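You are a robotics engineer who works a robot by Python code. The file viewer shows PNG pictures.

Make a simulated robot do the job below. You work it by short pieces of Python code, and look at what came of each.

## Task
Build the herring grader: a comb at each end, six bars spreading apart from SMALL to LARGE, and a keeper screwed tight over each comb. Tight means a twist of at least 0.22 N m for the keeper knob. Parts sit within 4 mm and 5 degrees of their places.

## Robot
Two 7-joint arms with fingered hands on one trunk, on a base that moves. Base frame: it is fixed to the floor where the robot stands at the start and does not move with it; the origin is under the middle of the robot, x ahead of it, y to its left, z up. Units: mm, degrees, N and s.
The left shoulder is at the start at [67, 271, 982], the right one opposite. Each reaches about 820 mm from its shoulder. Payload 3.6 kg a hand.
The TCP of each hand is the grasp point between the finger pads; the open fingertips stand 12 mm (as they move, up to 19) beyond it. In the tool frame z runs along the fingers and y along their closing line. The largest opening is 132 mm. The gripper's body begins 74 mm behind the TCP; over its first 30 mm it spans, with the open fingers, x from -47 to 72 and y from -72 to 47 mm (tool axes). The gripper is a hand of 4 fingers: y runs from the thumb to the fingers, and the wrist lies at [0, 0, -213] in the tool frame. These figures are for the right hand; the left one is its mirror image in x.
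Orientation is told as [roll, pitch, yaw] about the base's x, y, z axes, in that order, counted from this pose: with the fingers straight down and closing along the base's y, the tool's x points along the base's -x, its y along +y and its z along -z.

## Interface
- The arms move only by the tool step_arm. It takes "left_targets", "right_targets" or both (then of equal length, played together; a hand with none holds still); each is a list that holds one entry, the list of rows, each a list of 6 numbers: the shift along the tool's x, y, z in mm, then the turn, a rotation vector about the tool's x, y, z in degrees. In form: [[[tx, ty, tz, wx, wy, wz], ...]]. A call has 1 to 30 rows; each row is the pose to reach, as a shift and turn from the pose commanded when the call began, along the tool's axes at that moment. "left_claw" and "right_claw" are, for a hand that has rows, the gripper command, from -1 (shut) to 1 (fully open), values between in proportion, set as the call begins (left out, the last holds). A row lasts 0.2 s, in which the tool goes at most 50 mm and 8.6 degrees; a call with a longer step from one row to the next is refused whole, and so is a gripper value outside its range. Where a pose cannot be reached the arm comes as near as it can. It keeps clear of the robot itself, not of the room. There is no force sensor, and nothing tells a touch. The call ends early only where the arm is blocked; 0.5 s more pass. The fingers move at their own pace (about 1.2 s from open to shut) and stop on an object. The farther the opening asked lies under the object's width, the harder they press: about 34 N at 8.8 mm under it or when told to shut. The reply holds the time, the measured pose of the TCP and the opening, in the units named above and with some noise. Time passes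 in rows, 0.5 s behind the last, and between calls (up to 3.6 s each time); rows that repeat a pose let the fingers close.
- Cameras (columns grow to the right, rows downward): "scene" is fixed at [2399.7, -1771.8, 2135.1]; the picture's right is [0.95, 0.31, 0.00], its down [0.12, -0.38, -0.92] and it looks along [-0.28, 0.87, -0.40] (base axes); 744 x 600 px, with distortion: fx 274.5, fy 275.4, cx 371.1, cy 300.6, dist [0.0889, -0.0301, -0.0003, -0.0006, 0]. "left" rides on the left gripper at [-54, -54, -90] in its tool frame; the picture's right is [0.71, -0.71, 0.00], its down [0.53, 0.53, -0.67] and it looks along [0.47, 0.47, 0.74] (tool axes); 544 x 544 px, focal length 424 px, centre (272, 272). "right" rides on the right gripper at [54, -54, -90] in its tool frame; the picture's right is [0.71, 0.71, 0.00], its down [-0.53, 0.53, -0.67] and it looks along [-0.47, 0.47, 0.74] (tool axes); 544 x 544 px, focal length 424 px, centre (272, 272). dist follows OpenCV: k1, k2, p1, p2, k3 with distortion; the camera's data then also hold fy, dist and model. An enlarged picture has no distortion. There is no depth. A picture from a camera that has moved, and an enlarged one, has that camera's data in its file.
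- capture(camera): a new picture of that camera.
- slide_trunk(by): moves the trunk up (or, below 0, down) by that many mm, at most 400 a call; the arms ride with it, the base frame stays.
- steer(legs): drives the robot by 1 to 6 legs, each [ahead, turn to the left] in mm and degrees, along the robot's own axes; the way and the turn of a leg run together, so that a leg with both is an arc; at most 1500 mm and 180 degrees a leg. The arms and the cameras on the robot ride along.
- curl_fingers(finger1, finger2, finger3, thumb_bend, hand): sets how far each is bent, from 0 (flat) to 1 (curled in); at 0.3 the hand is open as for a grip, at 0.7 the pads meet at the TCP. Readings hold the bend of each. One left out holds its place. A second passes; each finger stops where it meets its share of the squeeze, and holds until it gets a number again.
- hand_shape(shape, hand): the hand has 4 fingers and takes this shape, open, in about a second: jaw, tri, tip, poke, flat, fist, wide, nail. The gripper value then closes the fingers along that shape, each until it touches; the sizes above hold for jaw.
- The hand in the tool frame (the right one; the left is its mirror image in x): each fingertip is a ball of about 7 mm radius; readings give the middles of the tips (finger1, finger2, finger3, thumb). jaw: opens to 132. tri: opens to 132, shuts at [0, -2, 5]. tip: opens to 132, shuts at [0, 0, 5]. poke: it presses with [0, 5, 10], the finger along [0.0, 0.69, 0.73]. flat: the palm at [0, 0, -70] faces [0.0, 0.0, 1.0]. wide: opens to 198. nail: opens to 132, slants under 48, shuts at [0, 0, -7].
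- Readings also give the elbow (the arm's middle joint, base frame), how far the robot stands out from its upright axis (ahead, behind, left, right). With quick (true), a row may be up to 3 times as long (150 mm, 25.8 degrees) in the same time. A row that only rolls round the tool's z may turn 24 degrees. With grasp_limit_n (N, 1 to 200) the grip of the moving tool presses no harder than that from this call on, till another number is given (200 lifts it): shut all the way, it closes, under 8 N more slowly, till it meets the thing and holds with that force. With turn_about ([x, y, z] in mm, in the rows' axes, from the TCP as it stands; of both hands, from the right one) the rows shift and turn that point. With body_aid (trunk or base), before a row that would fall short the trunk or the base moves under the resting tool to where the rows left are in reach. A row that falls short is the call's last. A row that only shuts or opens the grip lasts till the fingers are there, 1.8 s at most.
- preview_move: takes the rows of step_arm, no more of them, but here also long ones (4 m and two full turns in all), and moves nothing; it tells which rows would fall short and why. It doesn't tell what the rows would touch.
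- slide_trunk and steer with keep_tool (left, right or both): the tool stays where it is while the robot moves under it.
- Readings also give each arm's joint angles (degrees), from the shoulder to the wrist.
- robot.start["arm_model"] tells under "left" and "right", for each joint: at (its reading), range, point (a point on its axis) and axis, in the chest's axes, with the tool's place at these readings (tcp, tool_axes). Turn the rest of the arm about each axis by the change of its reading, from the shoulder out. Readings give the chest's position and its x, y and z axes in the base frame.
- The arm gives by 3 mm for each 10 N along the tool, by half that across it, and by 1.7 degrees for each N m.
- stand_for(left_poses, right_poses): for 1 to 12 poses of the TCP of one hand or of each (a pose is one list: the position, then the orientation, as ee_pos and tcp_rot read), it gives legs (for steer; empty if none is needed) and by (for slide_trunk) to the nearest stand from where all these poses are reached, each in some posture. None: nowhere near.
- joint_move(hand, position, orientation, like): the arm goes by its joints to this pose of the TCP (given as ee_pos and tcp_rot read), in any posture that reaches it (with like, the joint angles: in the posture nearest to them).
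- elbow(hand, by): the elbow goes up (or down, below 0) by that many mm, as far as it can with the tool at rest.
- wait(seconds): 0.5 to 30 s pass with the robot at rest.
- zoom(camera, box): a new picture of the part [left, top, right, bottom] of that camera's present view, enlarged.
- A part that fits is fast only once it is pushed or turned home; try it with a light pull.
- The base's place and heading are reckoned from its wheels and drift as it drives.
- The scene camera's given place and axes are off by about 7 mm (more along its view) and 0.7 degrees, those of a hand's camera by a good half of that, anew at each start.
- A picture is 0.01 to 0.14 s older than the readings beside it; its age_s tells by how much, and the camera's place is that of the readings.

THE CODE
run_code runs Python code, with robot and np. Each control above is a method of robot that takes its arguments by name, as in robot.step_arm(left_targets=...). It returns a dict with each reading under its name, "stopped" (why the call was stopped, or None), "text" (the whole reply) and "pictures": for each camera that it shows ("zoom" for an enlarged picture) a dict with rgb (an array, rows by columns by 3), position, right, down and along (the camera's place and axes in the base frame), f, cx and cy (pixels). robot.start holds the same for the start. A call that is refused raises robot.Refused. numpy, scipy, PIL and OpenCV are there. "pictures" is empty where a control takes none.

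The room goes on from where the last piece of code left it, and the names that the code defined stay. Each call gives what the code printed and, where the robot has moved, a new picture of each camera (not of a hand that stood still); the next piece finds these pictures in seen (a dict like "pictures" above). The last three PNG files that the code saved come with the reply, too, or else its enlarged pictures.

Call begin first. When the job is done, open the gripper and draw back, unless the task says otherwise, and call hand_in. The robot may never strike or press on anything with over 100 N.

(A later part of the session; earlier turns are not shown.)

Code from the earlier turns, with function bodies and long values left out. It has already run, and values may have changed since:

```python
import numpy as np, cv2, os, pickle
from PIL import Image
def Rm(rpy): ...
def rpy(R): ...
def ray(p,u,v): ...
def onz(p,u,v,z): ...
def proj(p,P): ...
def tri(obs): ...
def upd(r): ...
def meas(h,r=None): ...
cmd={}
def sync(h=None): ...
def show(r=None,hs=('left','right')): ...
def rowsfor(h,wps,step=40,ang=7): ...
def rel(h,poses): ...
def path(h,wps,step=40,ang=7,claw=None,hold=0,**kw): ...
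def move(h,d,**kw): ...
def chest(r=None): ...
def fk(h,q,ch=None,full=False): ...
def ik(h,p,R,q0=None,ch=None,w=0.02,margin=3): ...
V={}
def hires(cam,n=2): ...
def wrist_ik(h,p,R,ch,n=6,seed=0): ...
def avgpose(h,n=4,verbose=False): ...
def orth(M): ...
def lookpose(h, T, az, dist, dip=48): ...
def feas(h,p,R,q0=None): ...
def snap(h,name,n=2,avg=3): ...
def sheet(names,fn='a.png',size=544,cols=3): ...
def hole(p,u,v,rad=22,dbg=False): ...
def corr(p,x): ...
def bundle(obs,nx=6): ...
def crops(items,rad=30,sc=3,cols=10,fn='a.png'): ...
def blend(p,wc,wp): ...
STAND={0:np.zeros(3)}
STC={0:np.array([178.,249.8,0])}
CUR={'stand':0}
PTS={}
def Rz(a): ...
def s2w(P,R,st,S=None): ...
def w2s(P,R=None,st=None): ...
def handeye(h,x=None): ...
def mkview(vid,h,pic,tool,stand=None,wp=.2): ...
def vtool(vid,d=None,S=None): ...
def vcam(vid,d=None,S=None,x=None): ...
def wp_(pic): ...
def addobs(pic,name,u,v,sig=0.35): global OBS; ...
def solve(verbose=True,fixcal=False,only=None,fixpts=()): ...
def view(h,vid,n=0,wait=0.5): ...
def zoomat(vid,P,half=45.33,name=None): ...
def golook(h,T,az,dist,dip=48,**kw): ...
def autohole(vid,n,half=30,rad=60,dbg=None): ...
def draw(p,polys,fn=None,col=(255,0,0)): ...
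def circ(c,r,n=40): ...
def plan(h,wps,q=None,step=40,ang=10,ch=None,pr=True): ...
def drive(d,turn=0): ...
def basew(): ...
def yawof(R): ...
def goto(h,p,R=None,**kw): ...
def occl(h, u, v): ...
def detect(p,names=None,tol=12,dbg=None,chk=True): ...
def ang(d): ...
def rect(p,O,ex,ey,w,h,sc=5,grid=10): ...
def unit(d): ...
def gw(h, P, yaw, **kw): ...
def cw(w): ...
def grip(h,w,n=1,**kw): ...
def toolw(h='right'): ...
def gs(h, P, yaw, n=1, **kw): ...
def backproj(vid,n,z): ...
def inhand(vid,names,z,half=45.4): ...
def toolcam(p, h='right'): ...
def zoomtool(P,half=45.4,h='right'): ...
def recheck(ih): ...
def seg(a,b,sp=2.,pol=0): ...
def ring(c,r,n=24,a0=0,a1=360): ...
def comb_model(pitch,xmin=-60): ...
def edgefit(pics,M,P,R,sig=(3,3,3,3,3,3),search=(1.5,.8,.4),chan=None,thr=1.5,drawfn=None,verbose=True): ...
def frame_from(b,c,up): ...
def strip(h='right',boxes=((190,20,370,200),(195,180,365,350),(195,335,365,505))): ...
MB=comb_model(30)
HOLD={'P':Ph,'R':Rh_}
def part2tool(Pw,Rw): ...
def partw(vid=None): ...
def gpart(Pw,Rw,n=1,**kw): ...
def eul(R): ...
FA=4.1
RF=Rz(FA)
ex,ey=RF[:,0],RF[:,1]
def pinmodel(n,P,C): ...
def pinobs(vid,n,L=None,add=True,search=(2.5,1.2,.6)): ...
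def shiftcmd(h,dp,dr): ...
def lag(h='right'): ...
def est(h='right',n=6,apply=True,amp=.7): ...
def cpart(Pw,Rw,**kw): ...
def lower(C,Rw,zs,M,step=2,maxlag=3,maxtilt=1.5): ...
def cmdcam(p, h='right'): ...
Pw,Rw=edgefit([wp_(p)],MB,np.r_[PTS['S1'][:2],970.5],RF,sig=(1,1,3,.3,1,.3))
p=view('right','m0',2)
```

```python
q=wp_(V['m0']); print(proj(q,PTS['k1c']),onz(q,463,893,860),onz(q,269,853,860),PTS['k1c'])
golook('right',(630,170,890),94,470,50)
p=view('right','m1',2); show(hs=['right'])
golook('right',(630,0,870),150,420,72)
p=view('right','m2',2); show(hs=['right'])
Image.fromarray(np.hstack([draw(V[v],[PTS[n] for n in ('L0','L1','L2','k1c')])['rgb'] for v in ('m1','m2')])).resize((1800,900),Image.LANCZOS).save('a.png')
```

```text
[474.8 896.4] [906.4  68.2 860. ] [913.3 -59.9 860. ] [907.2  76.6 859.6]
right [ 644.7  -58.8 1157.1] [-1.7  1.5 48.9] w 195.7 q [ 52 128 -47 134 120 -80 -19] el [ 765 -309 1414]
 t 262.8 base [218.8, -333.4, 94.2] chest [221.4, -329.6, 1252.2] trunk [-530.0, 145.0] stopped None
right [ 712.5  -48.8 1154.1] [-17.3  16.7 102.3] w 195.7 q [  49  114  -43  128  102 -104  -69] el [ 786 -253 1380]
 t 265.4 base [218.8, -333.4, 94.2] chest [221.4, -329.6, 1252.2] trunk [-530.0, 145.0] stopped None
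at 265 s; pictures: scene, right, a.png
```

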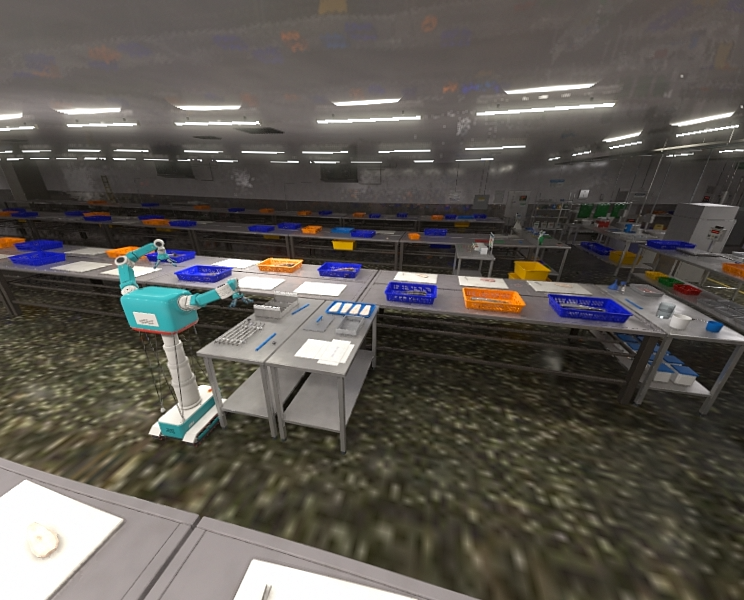

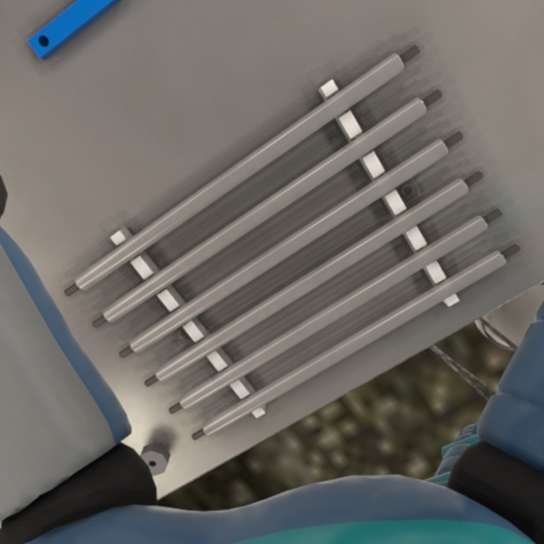

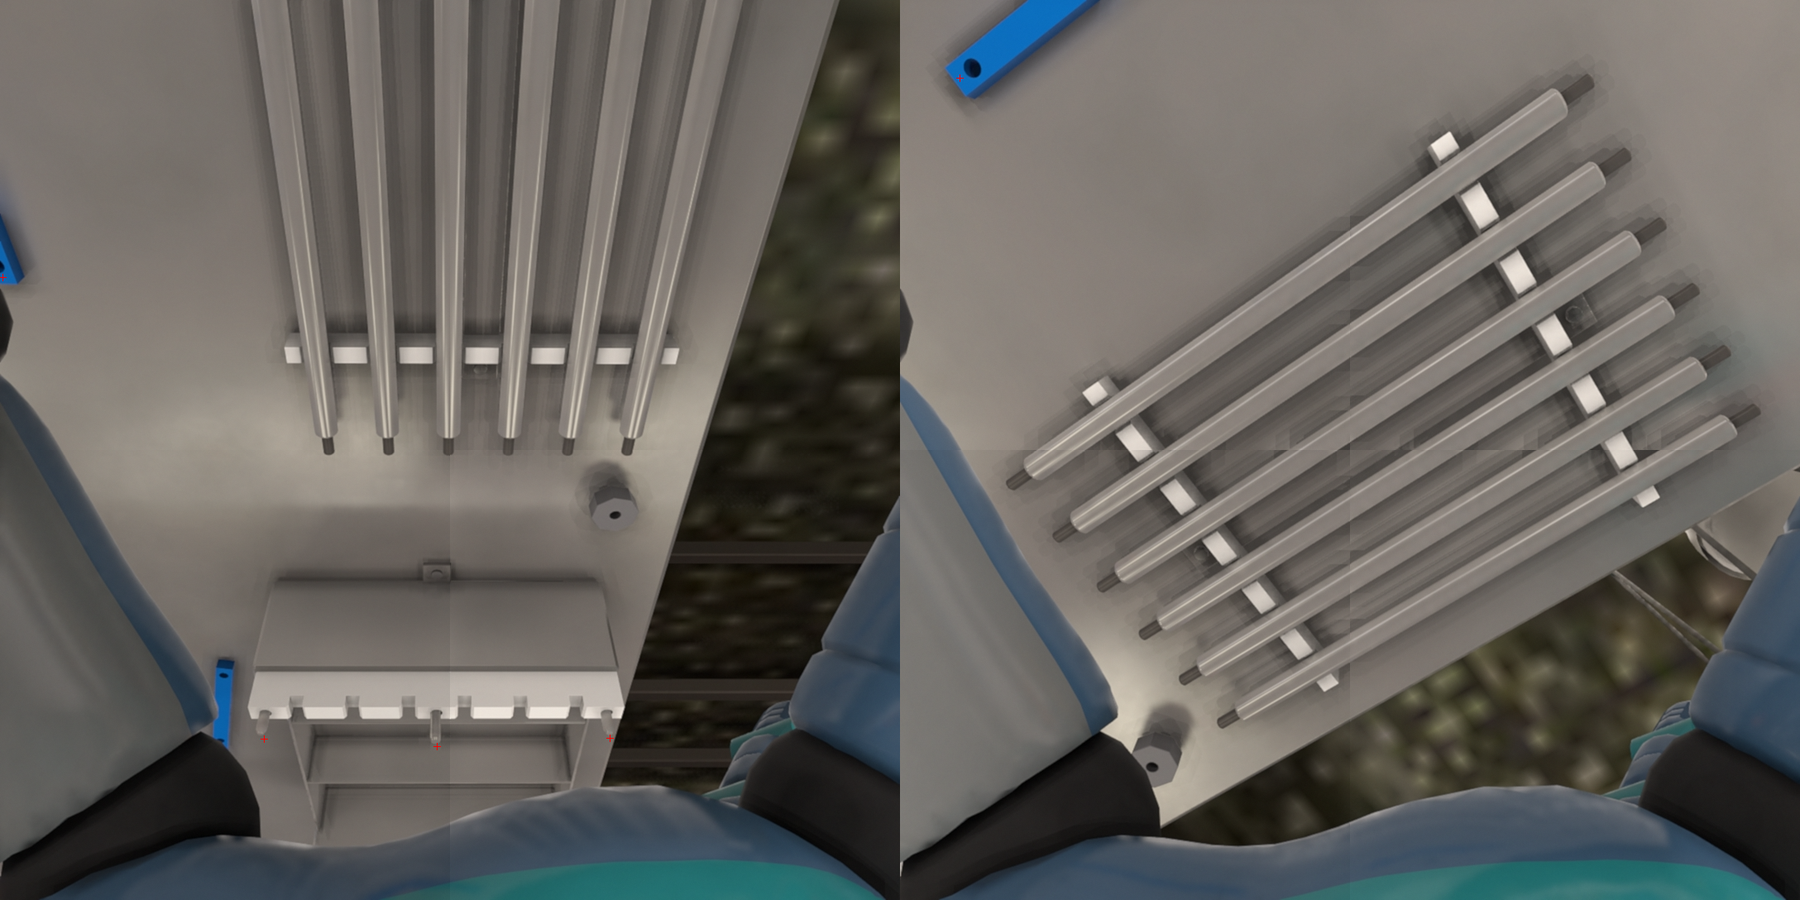

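```python
k=1088/900
for vid,n,uv,rad in [('m0','k1c',(463,893),14),('m2','k1c',(72*k,68*k),22),('m1','k2a',(224*k,675*k),9),('m0','N1',(1056,436),16),('m1','N1',(615*k,515*k),14),('m2','N1',(252*k,767*k),14),('e2','N1',(274,554),14),('m0','k1b',(269,853),11),('d1','k1b',(209*1088/700,518*1088/700),10),('d2','k1b',(390*1088/700,540*1088/700),8),('d2','k1a',(391*1088/700,610*1088/700),7),('d1','N2',(270*1088/700,560*1088/700),9),('d2','N2',(473*1088/700,556*1088/700),10)]:
    hh=hole(V[vid],*uv,rad=rad); print(vid,n,hh)
    if hh is not None: addobs(V[vid],n,hh[0],hh[1],sig=.3)
for n,uv in [('L2',(262,731)),('L1',(435,741)),('L0',(610,733))]: addobs(V['m1'],n,uv[0]*k,uv[1]*k,sig=1.5)
sd=solve(); print({n:PTS[n] for n in ('N1','N2','k1b','k1c')})
# pin-end centres of the nearest (0) and farthest (5) bar
E={'b0f':[('m0',(944,402)),('m1',(627*k,451*k)),('m2',(320*k,723*k))],'b5f':[('m0',(765,739)),('m1',(328*k,451*k)),('m2',(110*k,485*k))],
'b0n':[('m0',(60,141)),('m2',(857*k,409*k))],'b4n':[('m0',(53,504)),('m2',(728*k,155*k))],
't0f':[('m0',(798,321)),('m1',(670*k,355*k)),('m2',(428*k,683*k))],'t6f':[('m0',(625,728)),('m1',(293*k,354*k)),('m2',(196*k,392*k))],
't0n':[('m0',(262,158)),('m2',(748*k,496*k))],'t6n':[('m0',(204,632)),('m2',(544*k,146*k))]}
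RP={}
for n,l in E.items():
    RP[n],r_=tri([(wp_(V[v]),*uv) for v,uv in l]); print(n,RP[n],r_)
print(np.linalg.norm(RP['b0f']-RP['b0n']),ang(RP['b0f']-RP['b0n']),np.linalg.norm(RP['b0f']-RP['b5f'])/5,ang(RP['b5f']-RP['b0f']))
e=unit(RP['b0f']-RP['b0n']); e[2]=0; n_=np.array([-e[1],e[0],0])
Image.fromarray(rect(V['m2'],(RP['b0n']+RP['b5f'])/2,e,n_,420,280,sc=4)).save('a.png')
```

```text
m0 k1c [462.6 893.   51. ]
m2 k1c [ 88.   82.5 314. ]
m1 k2a [270.3 816.8  24. ]
m0 N1 [1056.8  437.6  218. ]
m1 N1 [743.7 622.7  91. ]
m2 N1 [304.9 927.4 124. ]
e2 N1 [274.4 554.7 124. ]
m0 k1b None
d1 k1b [326.  806.1  28. ]
d2 k1b [607.  840.6  42. ]
d2 k1a [608.4 948.1  21. ]
d1 N2 [420.1 870.8  50. ]
d2 N2 [736.5 865.4  71. ]
obs rms/sig 0.31 pose rms [0.34, 0.31, 0.33, 0.03, 0.04, 0.04]
right [-4.04, 0.34, -1.77, 0.3, 0.36, 0.09] sd [0.29, 0.56, 0.76, 0.04, 0.05, 0.07]
stand 2 [0.17, 1.55, 0.07] sd [0.75, 0.97, 0.09]
stand 3 [2.49, 6.9, 0.33] sd [1.55, 1.64, 0.12]
{'N1': array([499.7, 241.8, 872.6]), 'N2': array([997.7, -58.4, 873.8]), 'k1b': array([913.7, -50.2, 860.7]), 'k1c': array([907.2,  76.8, 859.9])}
b0f [503.7 184.6 867. ] [0.7 0.7 0.1]
b5f [714.8 199.5 867.7] [0.3 0.7 0.5]
b0n [ 533.1 -212.7  869.2] [0.3 0.3]
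b4n [ 700.2 -199.7  870.5] [0. 0.]
t0f [494.3 103.7 866.3] [0.6 0.3 0.5]
t6f [735.2 120.3 867.6] [0.2 0.3 0.3]
t0n [ 511.6 -136.1  865.3] [0.1 0.1]
t6n [ 752.3 -117.8  867.8] [0.1 0.1]
398.3198817419007 94.2394339000242 42.335654442536715 4.035806250594436
at 265 s; pictures: a.png
```

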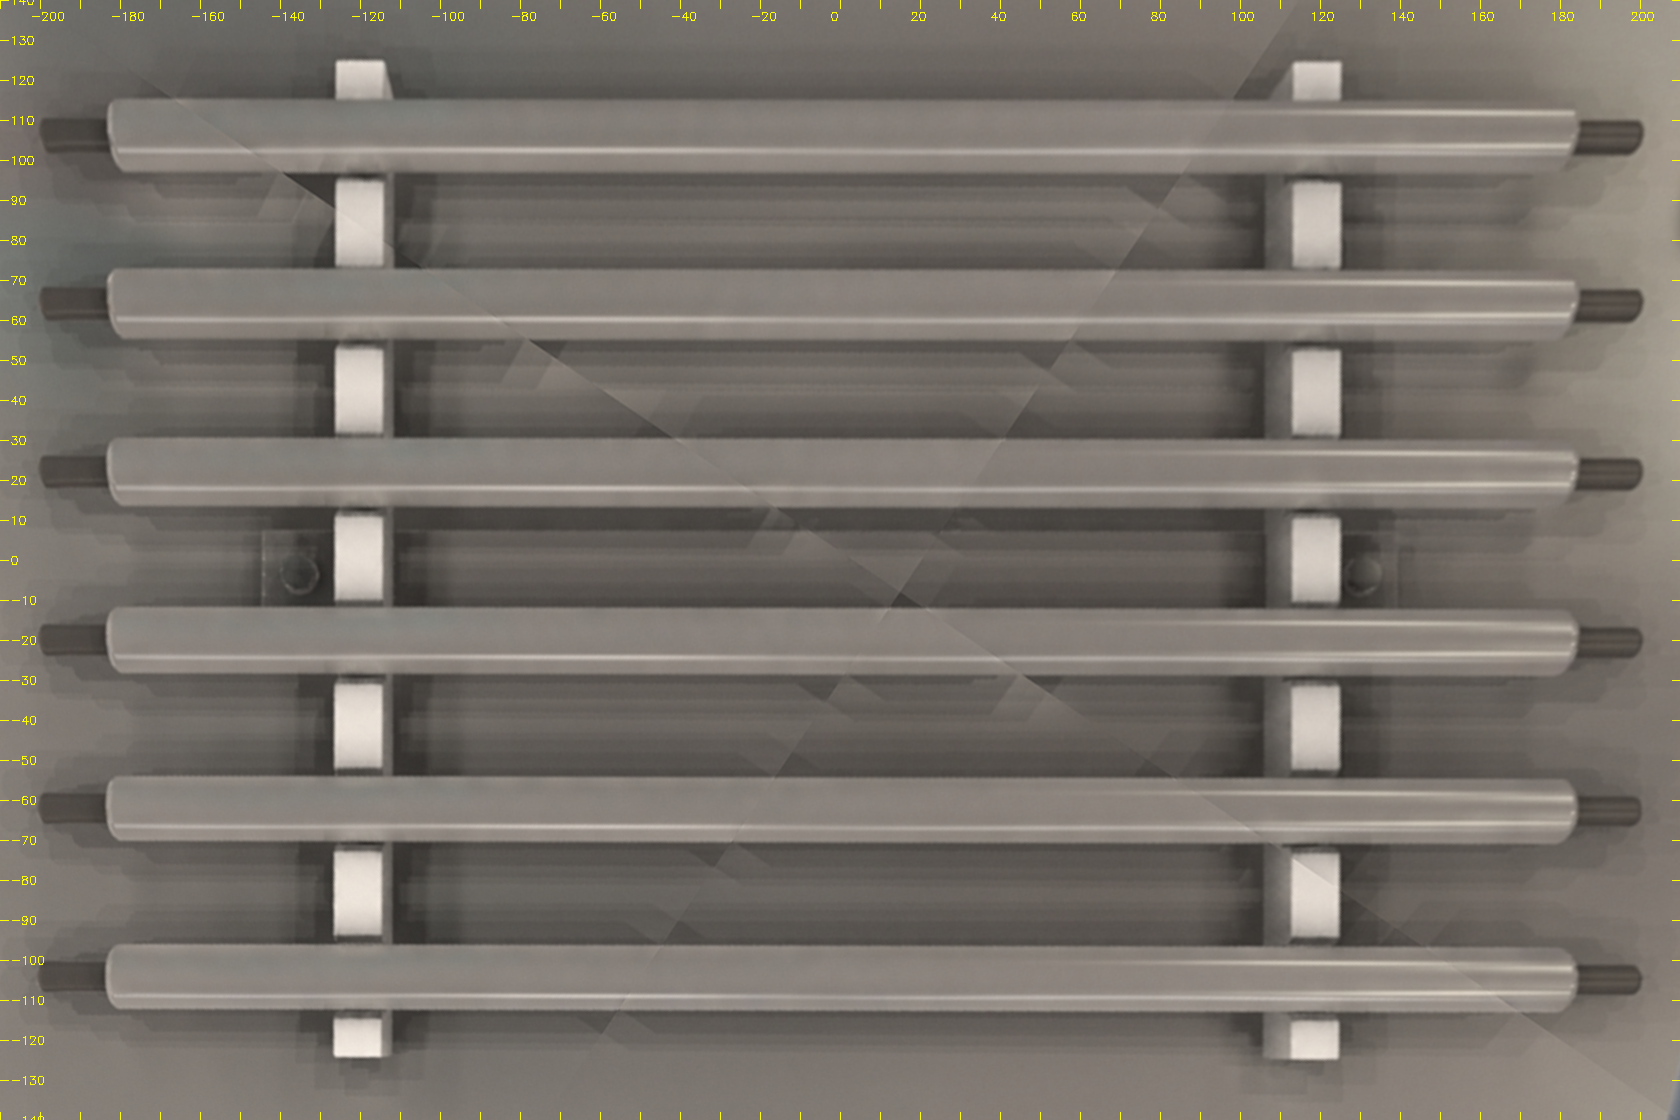

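```python
def rack_model():
    M=[]
    for x in (-120,120):
        for a,b in [(-125,-115),(115,125)]+[(c-11,c+11) for c in (-84,-42,0,42,84)]:
            for s in (-6,6): M+=seg([x+s,a+1.5,0],[x+s,b-1.5,0],2.5)
            for y in (a,b): M+=seg([x-4.5,y,0],[x+4.5,y,0],1.5)
    return np.array(M)
MR=rack_model()
P0=np.mean([RP[n] for n in('t0f','t6f','t0n','t6n')],0)
for vs in (['m0'],['m1'],['m2'],['m0','m1','m2']):
    PR,RR=edgefit([wp_(V[v]) for v in vs],MR,P0,Rz(94.1),sig=(3,3,3,.3,.3,1),search=(2,1,.7)); print(vs,PR,eul(RR))
BAR={'Lb':180,'Lt':198,'rp':4}
def bar_model(C,x0=-175,x1=175,ends=(1,),skip=None):
    # C: camera position in the bar's frame
    d=np.hypot(C[1],C[2]); a=np.arctan2(C[2],C[1]); M=[]
    def sil(r,xa,xb,sp):
        o=[]
        for s in (-1,1):
            t=a+s*np.arccos(r/d); o+=seg([xa,r*np.cos(t),r*np.sin(t)],[xb,r*np.cos(t),r*np.sin(t)],sp)
        return o
    if x1>x0: M+=[m for m in sil(8,x0,x1,3) if skip is None or not skip[0]<m[0]<skip[1]]
    for e in ends:
        M+=sil(BAR['rp'],e*(BAR['Lb']+9),e*(BAR['Lt']-1),1.5)
        for r,x in ((7.5,BAR['Lb']),(BAR['rp']-.3,BAR['Lt'])):
            for t in a+np.radians(np.linspace(-65,65,12)): M.append([e*x,r*np.cos(t),r*np.sin(t),0,-np.sin(t),np.cos(t)])
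    return np.array(M)
RR=Rz(eul(RR)[2])
def barpos(i): return PR+RR@np.array([0,105-42*i,0])+[0,0,1.5]
for i in (0,2,5):
    for v in ('m0','m2','m1'):
        q=wp_(V[v]); C=RR.T@(q['position']-barpos(i)); out=[]
        Pb,Rb=edgefit([q],bar_model(C,ends=()),barpos(i),RR,sig=(.01,2,2,.01,.1,.5),thr=.7,verbose=False)
        for e in (1,-1):
            if v=='m1' and e<0 or (v=='m0' and i==5 and e<0): continue
            Mx=bar_model(C,0,0,ends=(e,)); k_=len(Mx)
            for nm,sl in (('body',slice(k_-24,k_-12)),('pin',slice(k_-12,k_))):
                Pe,_=edgefit([q],Mx[sl],Pb,Rb,sig=(5,.01,.01,.001,.001,.001),search=(2,1),thr=.7,verbose=False); out.append((e,nm,round((RR.T@(Pe-Pb))[0],1)))
        print(i,v,(RR.T@(Pb-barpos(i))).round(1),out)
q=wp_(V['m2']); Image.fromarray(draw(V['m2'],[m[:3]@RR.T+barpos(i) for i in (0,2,5) for m in bar_model(RR.T@(q['position']-barpos(i)),0,0,ends=(1,-1))[::3]])['rgb']).save('a.png')
```

```text
edges 324 inl 284 med 0.24 dx [0.1, 0.13, 1.01, -0.09, -0.09, 0.01] sd [0.07, 0.1, 0.12, 0.08, 0.09, 0.03]
['m0'] [623.2  -7.4 867.8] [-0.09, -0.09, 94.11]
edges 162 inl 162 med 0.31 dx [-0.07, 0.01, 1.65, -0.01, 0.01, -0.03] sd [0.31, 0.52, 0.78, 0.26, 0.29, 0.17]
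['m1'] [623.4  -7.6 868.4] [-0.01, 0.01, 94.07]
edges 323 inl 319 med 0.2 dx [0.32, -0.19, 0.66, 0.01, -0.06, 0.01] sd [0.06, 0.09, 0.15, 0.09, 0.1, 0.03]
['m2'] [623.6  -7.2 867.4] [0.01, -0.06, 94.11]
edges 809 inl 775 med 0.39 dx [0.2, -0.1, 0.89, -0.03, -0.09, 0.01] sd [0.05, 0.06, 0.08, 0.05, 0.06, 0.02]
['m0', 'm1', 'm2'] [623.5  -7.3 867.6] [-0.03, -0.09, 94.11]
0 m0 [0.  0.2 1.1] [(1, 'body', np.float64(-0.3)), (1, 'pin', np.float64(-0.1)), (-1, 'body', np.float64(0.2)), (-1, 'pin', np.float64(0.2))]
0 m2 [-0.   2.3 -4.2] [(1, 'body', np.float64(2.6)), (1, 'pin', np.float64(3.1)), (-1, 'body', np.float64(-1.4)), (-1, 'pin', np.float64(-1.4))]
0 m1 [-0.  -0.1  1.7] [(1, 'body', np.float64(-1.1)), (1, 'pin', np.float64(-1.0))]
2 m0 [0.  0.5 1.3] [(1, 'body', np.float64(-0.3)), (1, 'pin', np.float64(-0.3)), (-1, 'body', np.float64(0.3)), (-1, 'pin', np.float64(0.4))]
2 m2 [ 0.  -0.6  1.6] [(1, 'body', np.float64(-0.9)), (1, 'pin', np.float64(-0.5)), (-1, 'body', np.float64(0.4)), (-1, 'pin', np.float64(0.7))]
2 m1 [0.  0.1 1.1] [(1, 'body', np.float64(-0.6)), (1, 'pin', np.float64(-0.4))]
5 m0 [ -0.   -8.1 -10.9] [(1, 'body', np.float64(1.2)), (1, 'pin', np.float64(2.9))]
Traceback (most recent call last):
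  File "code53", line 38, in <module>
    Pe,_=edgefit([q],Mx[sl],Pb,Rb,sig=(5,.01,.01,.001,.001,.001),search=(2,1),thr=.7,verbose=False); out.append((e,nm,round((RR.T@(Pe-Pb))[0],1)))
         ~~~~~~~^^^^^^^^^^^^^^^^^^^^^^^^^^^^^^^^^^^^^^^^^^^^^^^^^^^^^^^^^^^^^^^^^^^^^^^^^^^^^^^^^^^
  File "code37", line 33, in edgefit
    C=np.array(C); K=C[:,0].astype(int); I=C[:,1].astype(int)
                     ~^^^^^
IndexError: too many indices for array: array is 1-dimensional, but 2 were indexed
at 265 s; pictures: none, as the robot has not moved
```

```python
def barpos(i): return PR+RR@np.array([0,105-42*i,0])+[0,0,2.5]
def restand(Pf,Rf,Pt,Rt,wyaw=1.):
    old=CUR['stand']; new=max(STAND)+1; c=STC[old]; s=STAND[old]
    da=wyaw*((eul(Rt)[2]-eul(Rf)[2]+180)%360-180); cw_=c+np.r_[s[:2],0]
    cn=Rz(da)@(cw_-Pf)+Pt; STC[new]=c; STAND[new]=np.r_[(cn-c)[:2],s[2]+da]; CUR['stand']=new
    print('restand',(Pt-Pf).round(2).tolist(),round(da,2))
def tiles(boxes,h='right'): return [robot.zoom(camera=h,box=list(b))['pictures']['zoom'] for b in boxes]
def zoomw(P,half=60,h='right'):
    q=cmdcam(dict(f=424.5,cx=272,cy=272),h); u,v=np.clip(proj(q,P),half,544-half)
    return robot.zoom(camera=h,box=[float(u-half),float(v-half),float(u+half),float(v+half)])['pictures']['zoom']
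def overlay(pics,X,fn='a.png',size=544):
    L=[]
    for p in pics:
        im=p['rgb'].copy()
        for u,v in proj(p,X):
            if abs(u)<5000 and abs(v)<5000: cv2.circle(im,(int((u-.5)*16),int((v-.5)*16)),18,(255,0,0),-1,cv2.LINE_AA,4)
        L.append(dict(rgb=im))
    sheet(L,fn,cols=min(3,len(L)),size=size)
def rack_register(i):
    B=barpos(i); z=[zoomw(B+RR@[120,0,0],90),zoomw(B+RR@[185,0,0],45.4),zoomw(B+RR@[-20,0,0],90)]
    Mf=MR[(MR[:,0]>0)]
    Pf,Rf=edgefit([cmdcam(z[0])],Mf,PR+[0,0,0],RR,sig=(8,8,.05,.02,.02,.3),search=(6,3,1.5,.7),thr=6)
    a=np.array([120,105-42*i,0.]); restand(Pf+Rf@a,Rf,PR+RR@a,RR,wyaw=0)
    q=[cmdcam(p) for p in z]; C=RR.T@(q[0]['position']-B)
    Pb,Rb=edgefit(q[1:2],bar_model(C,0,0),B,RR,sig=(3,2,.02,.01,.01,.01),search=(2,1),thr=1.5); print('bar end off',(RR.T@(Pb-B)).round(1))
    Pc,Rc=edgefit(q[2:],bar_model(C,-70,0,ends=()),B,RR,sig=(.01,2,.02,.01,.01,.01),search=(2,1),thr=1.); print('bar middle off',(RR.T@(Pc-B)).round(1))
    overlay(q,np.vstack([Mf[:,:3]@RR.T+PR,bar_model(C,-100,175)[:,:3]@RR.T+Pb]))
    return Pb,Pc
YB=eul(RR)[2]-45
gw('right',[*barpos(5)[:2],1100],YB); upd(robot.hand_shape(shape='jaw',hand='right')); grip('right',44,2)
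gw('right',[*barpos(5)[:2],935],YB,step=25); est(n=4); Pb,Pc=rack_register(5); show(hs=['right'])
```

```text
w 45.2 tips [[28.0, 0.0, 5.5], [0.4, 28.2, 4.8], [-27.5, -0.4, 4.6], [-0.6, -28.7, 5.1]] bend [0.57, 0.57, 0.57, 0.56]
est [-0.23, 0.1, -0.65, -0.18, -0.03, 0.12]
edges 36 inl 30 med 0.42 dx [-0.63, 0.3, -0.01, 0.0, 0.0, -0.01] sd [0.38, 0.48, 0.05, 0.02, 0.02, 0.22]
restand [0.23, 0.66, 0.03] 0.0
edges 33 inl 22 med 0.39 dx [-0.86, 0.43, -0.0, -0.0, 0.0, -0.0] sd [0.09, 0.06, 0.02, 0.01, 0.01, 0.01]
bar end off [-0.9  0.4 -0. ]
edges 31 inl 31 med 0.29 dx [0.0, 0.35, -0.0, -0.0, -0.0, 0.0] sd [0.01, 0.02, 0.02, 0.01, 0.01, 0.01]
bar middle off [ 0.   0.4 -0. ]
right [728.5  -9.4 934. ] [-0.1  0.1 48.9] w 45.0 q [ 30 105 -64 116  90 -53 -23] el [ 802 -225 1324]
 t 274.7 base [218.8, -333.4, 94.2] chest [221.4, -329.6, 1252.2] trunk [-530.0, 145.0] stopped None
at 275 s; pictures: scene, right, a.png
```

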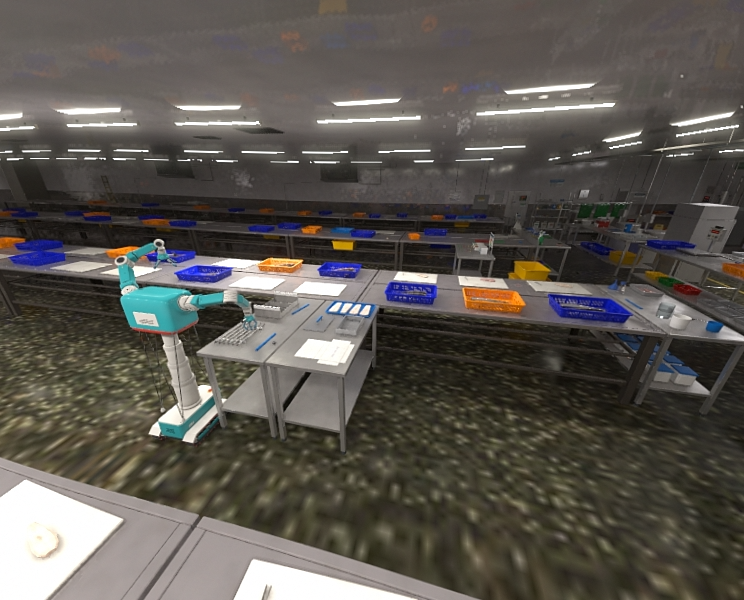

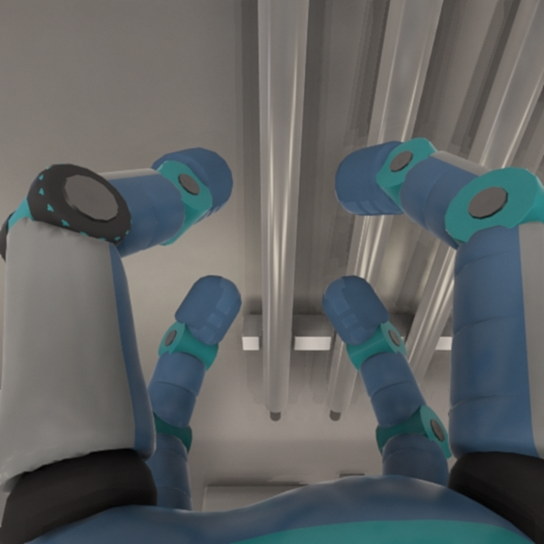

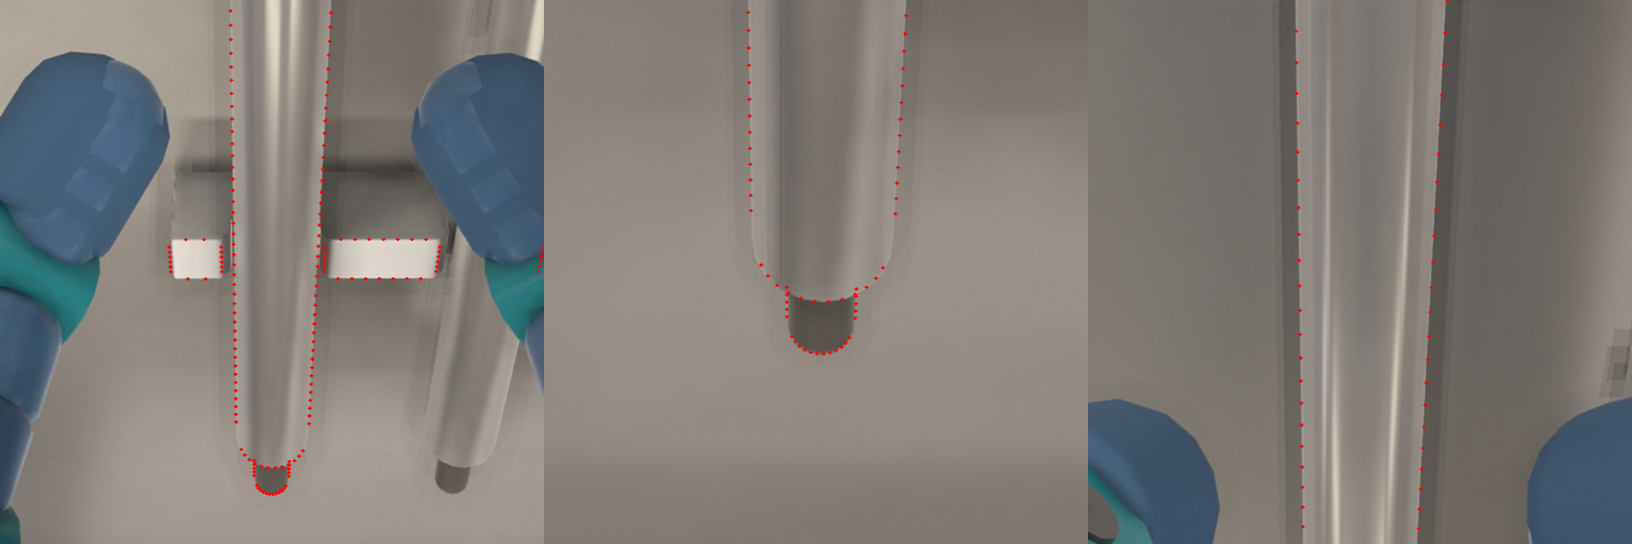

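```python
def barfit(drawfn='a.png',search=(2.5,1.2,.6),verbose=True):
    z=strip(boxes=((200,0,370,170),(200,170,370,340),(200,330,370,500)))
    C=HOLD['R'].T@(z[0]['position']-HOLD['P'])
    M=bar_model(C,-60,135,ends=(),skip=(-22,28))
    return edgefit(z,M,HOLD['P'],HOLD['R'],sig=(.001,2,2,.001,2,2),search=search,thr=1.,drawfn=drawfn,verbose=verbose)
def bar_grab(i,Pb,Pc):
    B=barpos(i); B=B+RR@np.array([(RR.T@(Pb-B))[0]*.5,(RR.T@(Pc-B))[1],0])
    gw('right',B+[0,0,20],YB,step=15); gw('right',B+[0,0,4.5],YB,step=5); est(n=4,amp=.5); gw('right',B+[0,0,4.5],YB); print(lag().round(1))
    P,R=s2w(*cmd['right'],CUR['stand']); HOLD['P'],HOLD['R']=R.T@(B-P),R.T@RR
    print('open',end=' '); barfit(None)
    grip('right',32,2); grip('right',0,3)
    HOLD['P'],HOLD['R']=barfit(); print(HOLD['P'])
bar_grab(5,Pb,Pc)
move('right',[0,0,20],step=5); move('right',[0,0,30],step=10)
HOLD['P'],HOLD['R']=barfit(); print(HOLD['P'],eul(partw()[1]),lag().round(1))
```

```text
est [1.62, 0.58, -0.28, 0.11, 0.13, 0.15]
[ 0.4  0.1  0.3  0.1  0.1 -0.4]
open edges 98 inl 91 med 0.06 dx [0.0, -1.58, -1.16, 0.0, -0.01, 0.43] sd [0.0, 0.01, 0.13, 0.0, 0.13, 0.01]
w 29.6 tips [[18.7, -0.3, 3.5], [-0.5, 19.3, 3.9], [-18.1, 0.3, 4.1], [-0.3, -18.4, 4.4]] bend [0.64, 0.64, 0.63, 0.61]
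w 28.8 tips [[16.1, 0.7, 2.6], [0.2, 16.2, 3.0], [-16.0, 0.6, 2.9], [0.3, -16.3, 2.5]] bend [0.66, 0.66, 0.66, 0.62]
edges 98 inl 98 med 0.07 dx [0.0, -0.16, -0.58, 0.0, -0.04, 0.27] sd [0.0, 0.01, 0.13, 0.0, 0.12, 0.01]
[-0.1 -0.1  5.1]
edges 98 inl 88 med 0.19 dx [0.0, 0.03, 0.48, 0.0, 0.19, -0.06] sd [0.0, 0.01, 0.14, 0.0, 0.14, 0.01]
[-0.1 -0.1  4.6] [0.14, 0.01, 93.94] [-2.1 -1.3  0.9  0.1  0.1 -0.4]
at 285 s; pictures: scene, right, a.png
```

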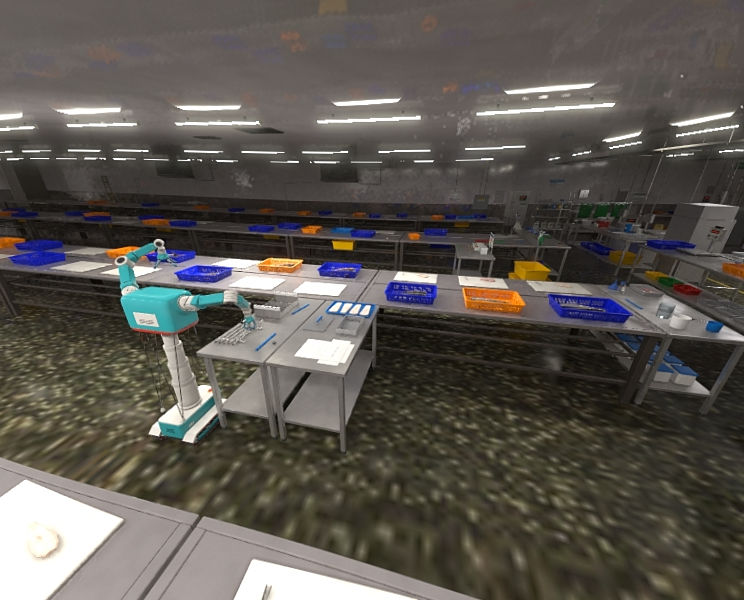

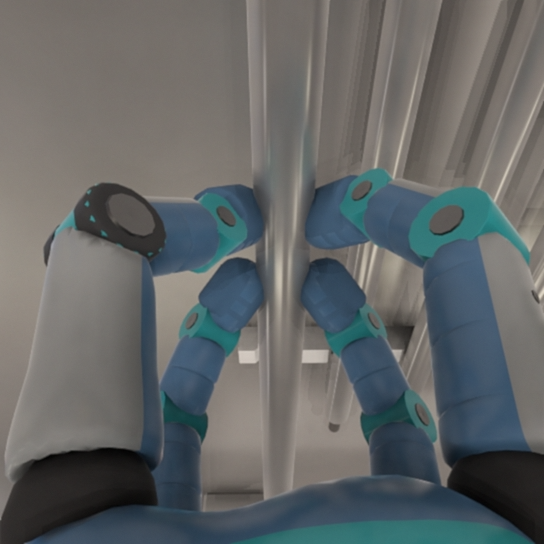

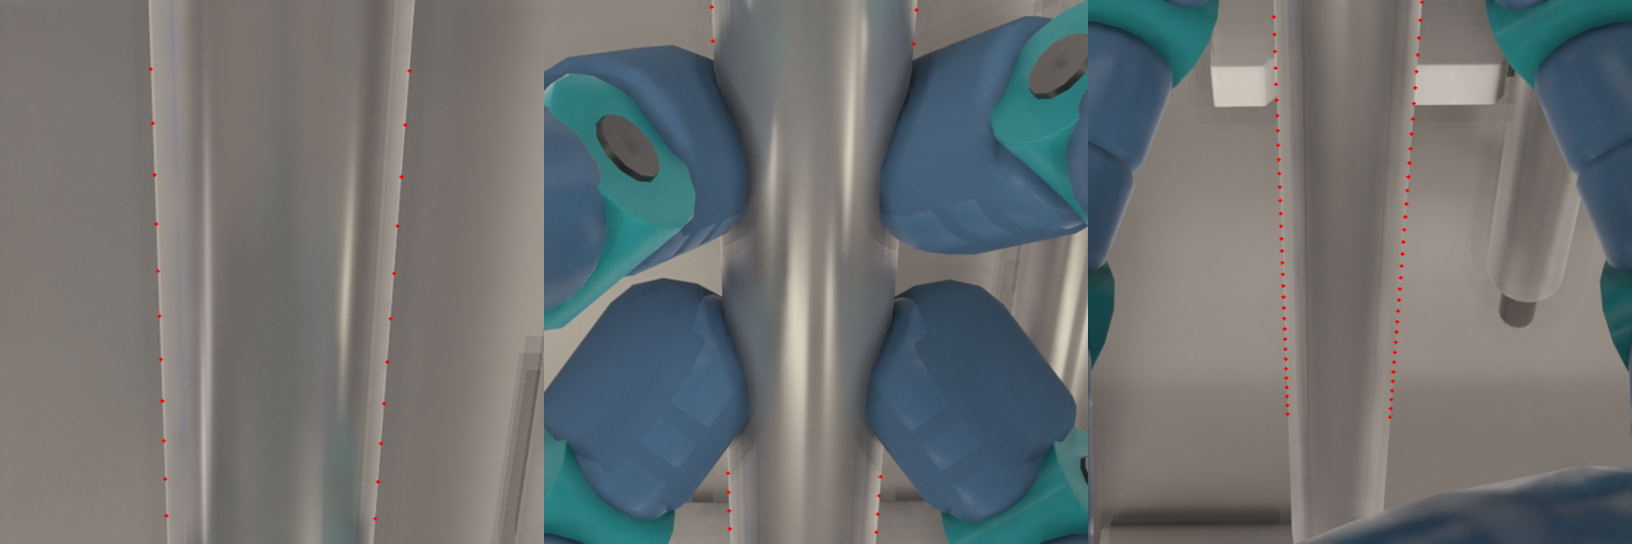

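```python
move('right',[0,0,125],step=20); P1,R1=barfit(None); print(P1,show(hs=['right']))
drive(540,-0.2); print(basew())
CL=np.r_[PTS['L1'][:2],970.3]; CS=np.r_[PTS['S1'][:2],970.3]
def slot(i):
    a=CL+ex*42*(i-2.5); b=CS+ex*30*(i-2.5); c=(a+b)/2; c[2]=970.3-9+4
    return c,Rz(ang(b-a))
HOLD['P'],HOLD['R']=barfit(); print(HOLD['P'])
C5,R5=slot(5); print(C5,eul(R5))
cpart(C5+[0,0,65],R5,step=20); est(n=4); show(hs=['right'])
p=hires('right',2); overlay([cmdcam(p)],np.vstack([comb_model(30,-140)[:,:3]@RF.T+CS,[PTS[n] for n in ('k2a','k2b','k2c','S1','S2')]]),size=1088)
```

```text
edges 99 inl 94 med 0.09 dx [-0.0, 0.0, 0.08, -0.0, -0.06, 0.02] sd [0.0, 0.01, 0.13, 0.0, 0.12, 0.01]
right [ 725.1  -11.5 1050.6] [ 0.1 -0.1 48.5] w 29.5 q [ 41 119 -60 121 106 -64 -30] el [ 784 -268 1386]
 t 286.8 base [218.8, -333.4, 94.2] chest [221.0, -327.4, 1248.9] trunk [-530.0, 145.0] stopped None
[-0.1 -0.1  4.5] None
stand 5 [186.6, 215.1, 93.5] None
(array([186.1, 222.5]), np.float64(93.83), np.float64(254.7))
edges 97 inl 89 med 0.15 dx [-0.0, 0.01, 0.08, -0.0, -0.06, 0.07] sd [0.0, 0.01, 0.13, 0.0, 0.13, 0.01]
[-0.1 -0.1  4.5]
[703.7 560.1 965.3] [0.0, 0.0, 98.43]
est [-0.3, -0.42, -0.8, -0.07, 0.18, -0.3]
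right [ 706.2  549.7 1034.5] [ 0.2  0.  52.5] w 29.5 q [ 40 114 -60 115 105 -64 -36] el [ 755  288 1367]
 t 293.4 base [186.7, 214.6, 93.6] chest [182.4, 218.2, 1249.7] trunk [-527.0, 149.0] stopped None
at 293 s; pictures: scene, right, left, a.png
```

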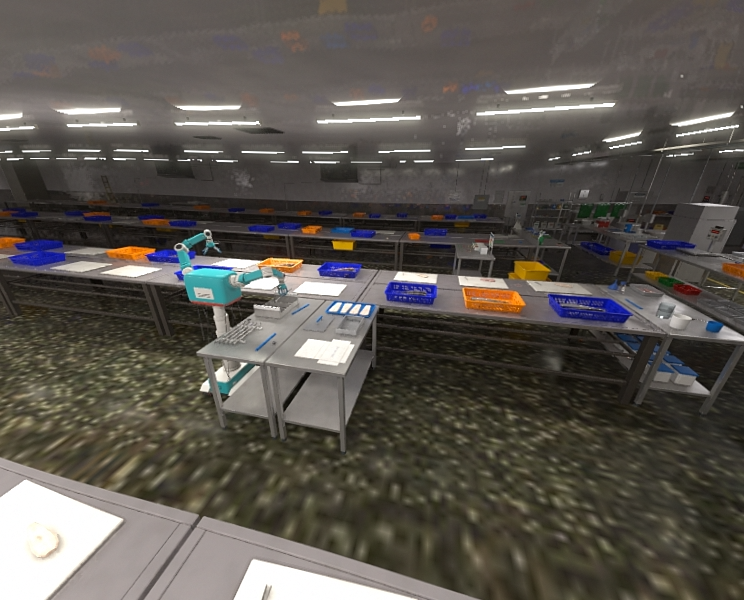

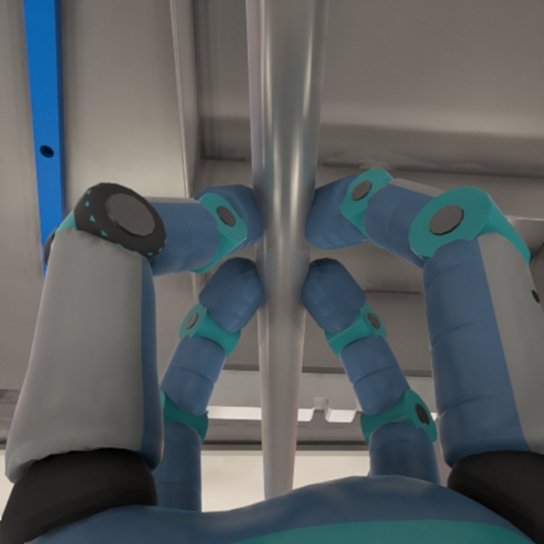

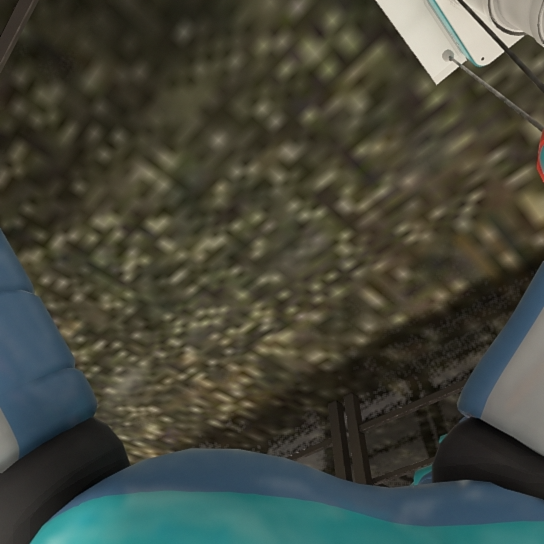

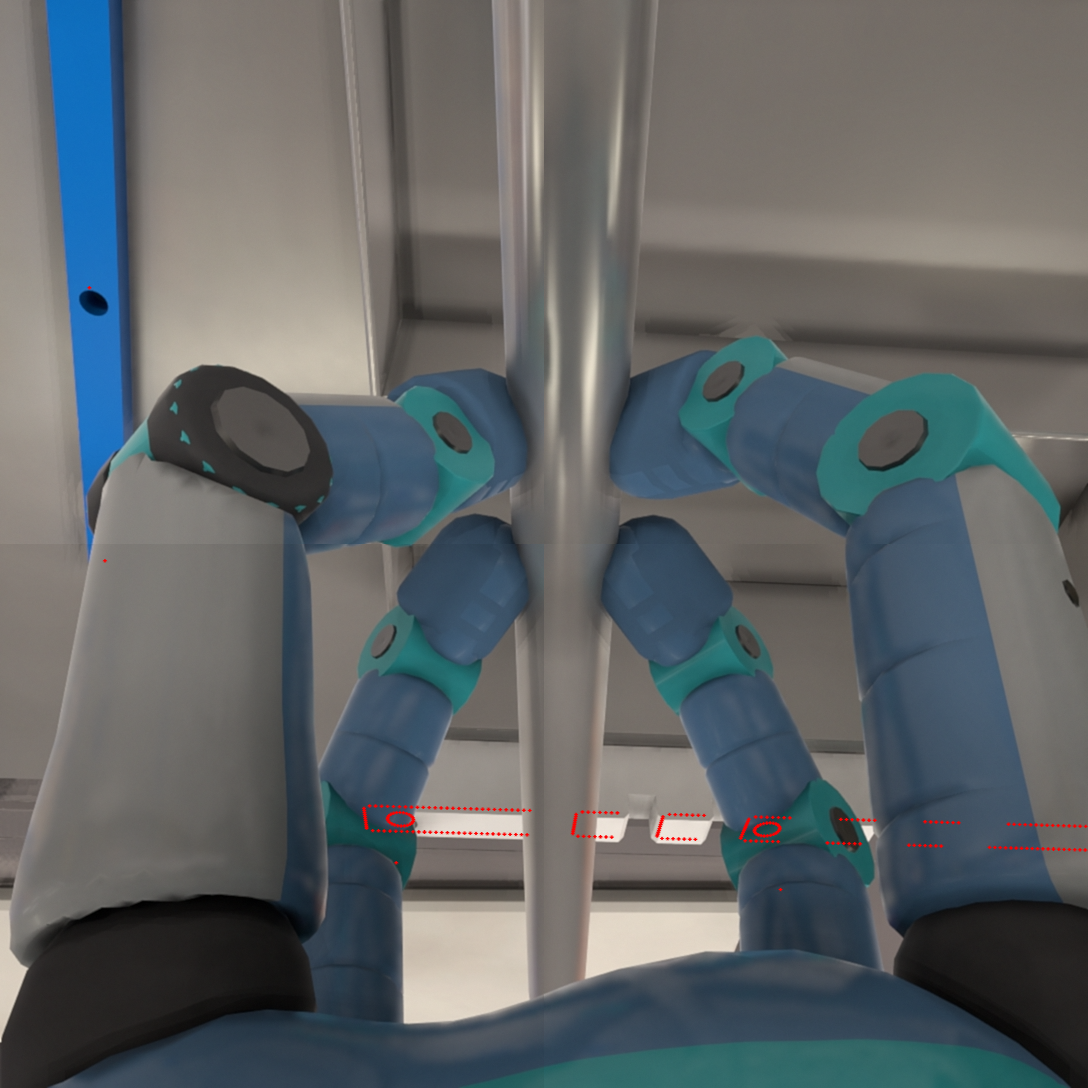

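```python
def comb_full(pitch):
    sl=[pitch*(i-2.5) for i in range(6)]; ed=[-140]+[x+s for x in sl for s in(-7,7)]+[140]; M=[]
    for a,b in zip(ed[::2],ed[1::2]):
        for y in (-8,8): M+=seg([a+1,y,0],[b-1,y,0],2)
        for x in (a,b): M+=seg([x,-7,0],[x,7,0],1.5)
    return np.array(M)
MBF=comb_full(30); MAF=comb_full(42)
def reg_S(x=0,z=1045,apply=True):
    cpart(np.r_[CS[:2],z]+x*ex+0*ey,Rz(FA+90),step=30); est(n=4)
    zz=tiles([(0,0,190,190),(177,0,367,190),(354,0,544,190)])
    q=[cmdcam(p) for p in zz]; C=RF.T@(q[0]['position']-CS)
    M=MBF[(np.abs(MBF[:,0]-C[0])>17)&((MBF[:,3]>.5)|True)]
    sl=np.array([30*(i-2.5) for i in range(6)])
    Pf,Rf=edgefit(q,M[M[:,3]>.5],CS,RF,sig=(.01,8,.02,.01,.01,1),search=(8,4,2),thr=5)
    Pf,Rf=edgefit(q,M,Pf,Rf,sig=(4,3,.02,.01,.01,1),search=(5,2.5,1.2,.6),thr=4)
    P2,R2=edgefit(q,M,Pf,Rf,sig=(4,3,2,.01,.01,1),search=(.6,),thr=4); print('free z',(P2-Pf).round(2))
    overlay(q,M[:,:3]@Rf.T+Pf)
    if apply: restand(Pf,Rf,CS,RF)
reg_S(); show(hs=['right'])
```

```text
est [-0.41, -0.24, -0.3, 0.13, -0.22, 0.37]
edges 123 inl 123 med 0.93 dx [0.0, 4.71, -0.01, -0.0, 0.0, -0.27] sd [0.01, 0.05, 0.03, 0.01, 0.01, 0.03]
edges 182 inl 173 med 0.43 dx [-1.06, 0.87, -1.82, -0.0, -0.0, -0.01] sd [0.05, 0.07, 0.15, 0.01, 0.01, 0.01]
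edges 216 inl 216 med 0.45 dx [-0.04, -0.06, 0.13, -0.0, 0.0, -0.0] sd [0.02, 0.04, 0.06, 0.01, 0.01, 0.01]
free z [-0.  -0.1  0.1]
restand [1.46, -5.49, 1.83] 0.28
right [ 604.   733.3 1048.6] [ 0.  -0.3 48.8] w 29.5 q [ 61  74 -56  86  89 -90 -22] el [ 711  463 1265]
 t 298.4 base [186.7, 214.6, 93.6] chest [183.2, 216.9, 1254.4] trunk [-531.0, 145.0] stopped None
at 298 s; pictures: scene, right, a.png
```

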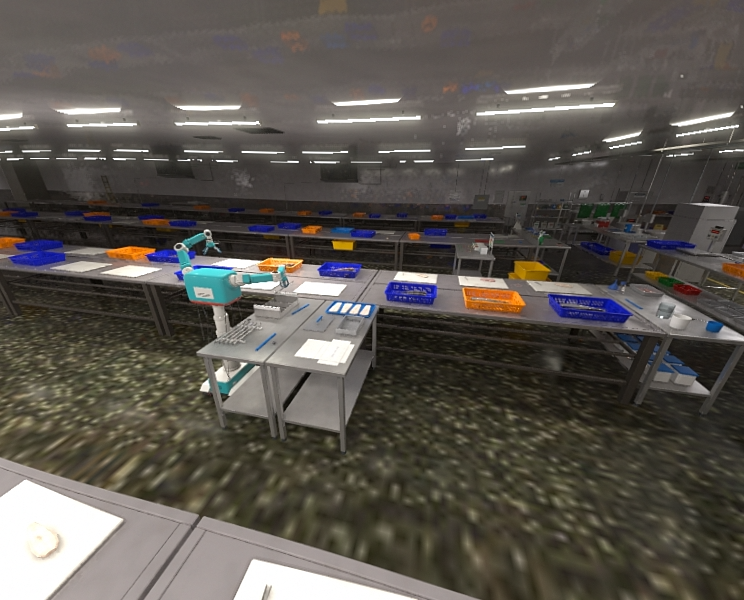

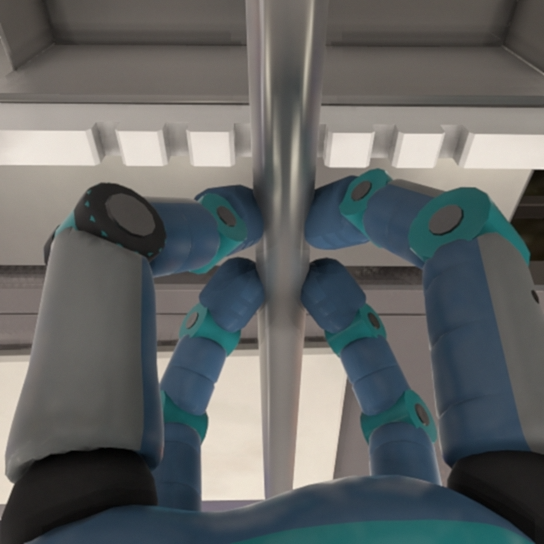

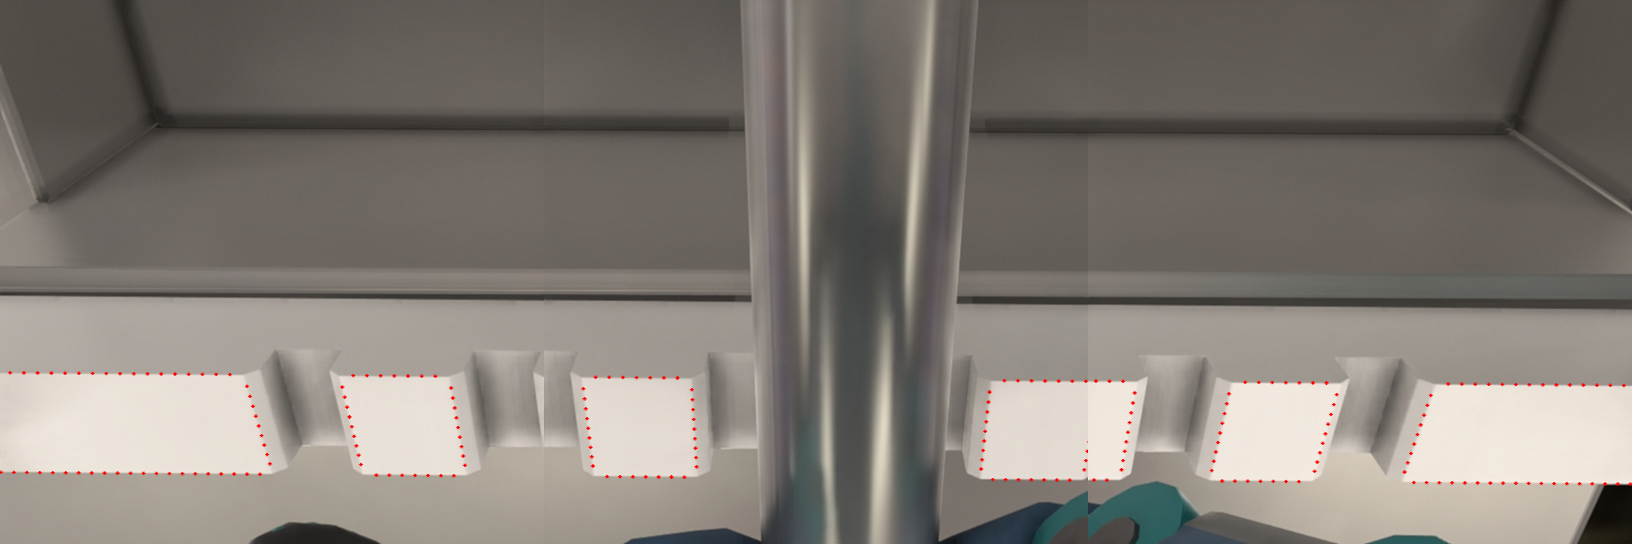

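```python
def bar_hover(i,dz):
    C,R=slot(i); C=C+[0,0,dz]
    cpart(C+[0,0,65],R,step=30); HOLD['P'],HOLD['R']=barfit(None)
    cpart(C+[0,0,30],R,step=10); cpart(C+[0,0,19],R,step=4); est(n=6,amp=.5); cpart(C+[0,0,18],R)
    z=[cmdcam(zoomw(CS+ex*30*(i-2.5),100))]; Cc=RF.T@(z[0]['position']-CS)
    M=MBF[(np.abs(MBF[:,0]-30*(i-2.5))>20)&(np.abs(MBF[:,0]-30*(i-2.5))<48)]
    Pf,Rf=edgefit(z,M,CS+[0,0,dz],RF,sig=(3,3,.001,.001,.001,.001),search=(2,1,.6),thr=4)
    overlay(z,np.vstack([MBF[:,:3]@RF.T+CS+[0,0,dz]]),size=800)
    return C,R
C,R=bar_hover(5,-1.5); print(lag().round(1))
```

```text
edges 99 inl 92 med 0.1 dx [0.0, -0.07, -0.04, 0.0, -0.03, 0.1] sd [0.0, 0.01, 0.13, 0.0, 0.13, 0.01]
est [0.01, 0.46, 1.0, -0.11, -0.02, -0.1]
edges 9 inl 7 med 0.64 dx [0.15, -0.84, -0.0, -0.0, -0.0, -0.0] sd [0.17, 0.41, 0.0, 0.0, 0.0, 0.0]
[ 0.8 -1.7  0.  -0.1 -0.  -0.1]
at 308 s; pictures: scene, right, a.png
```

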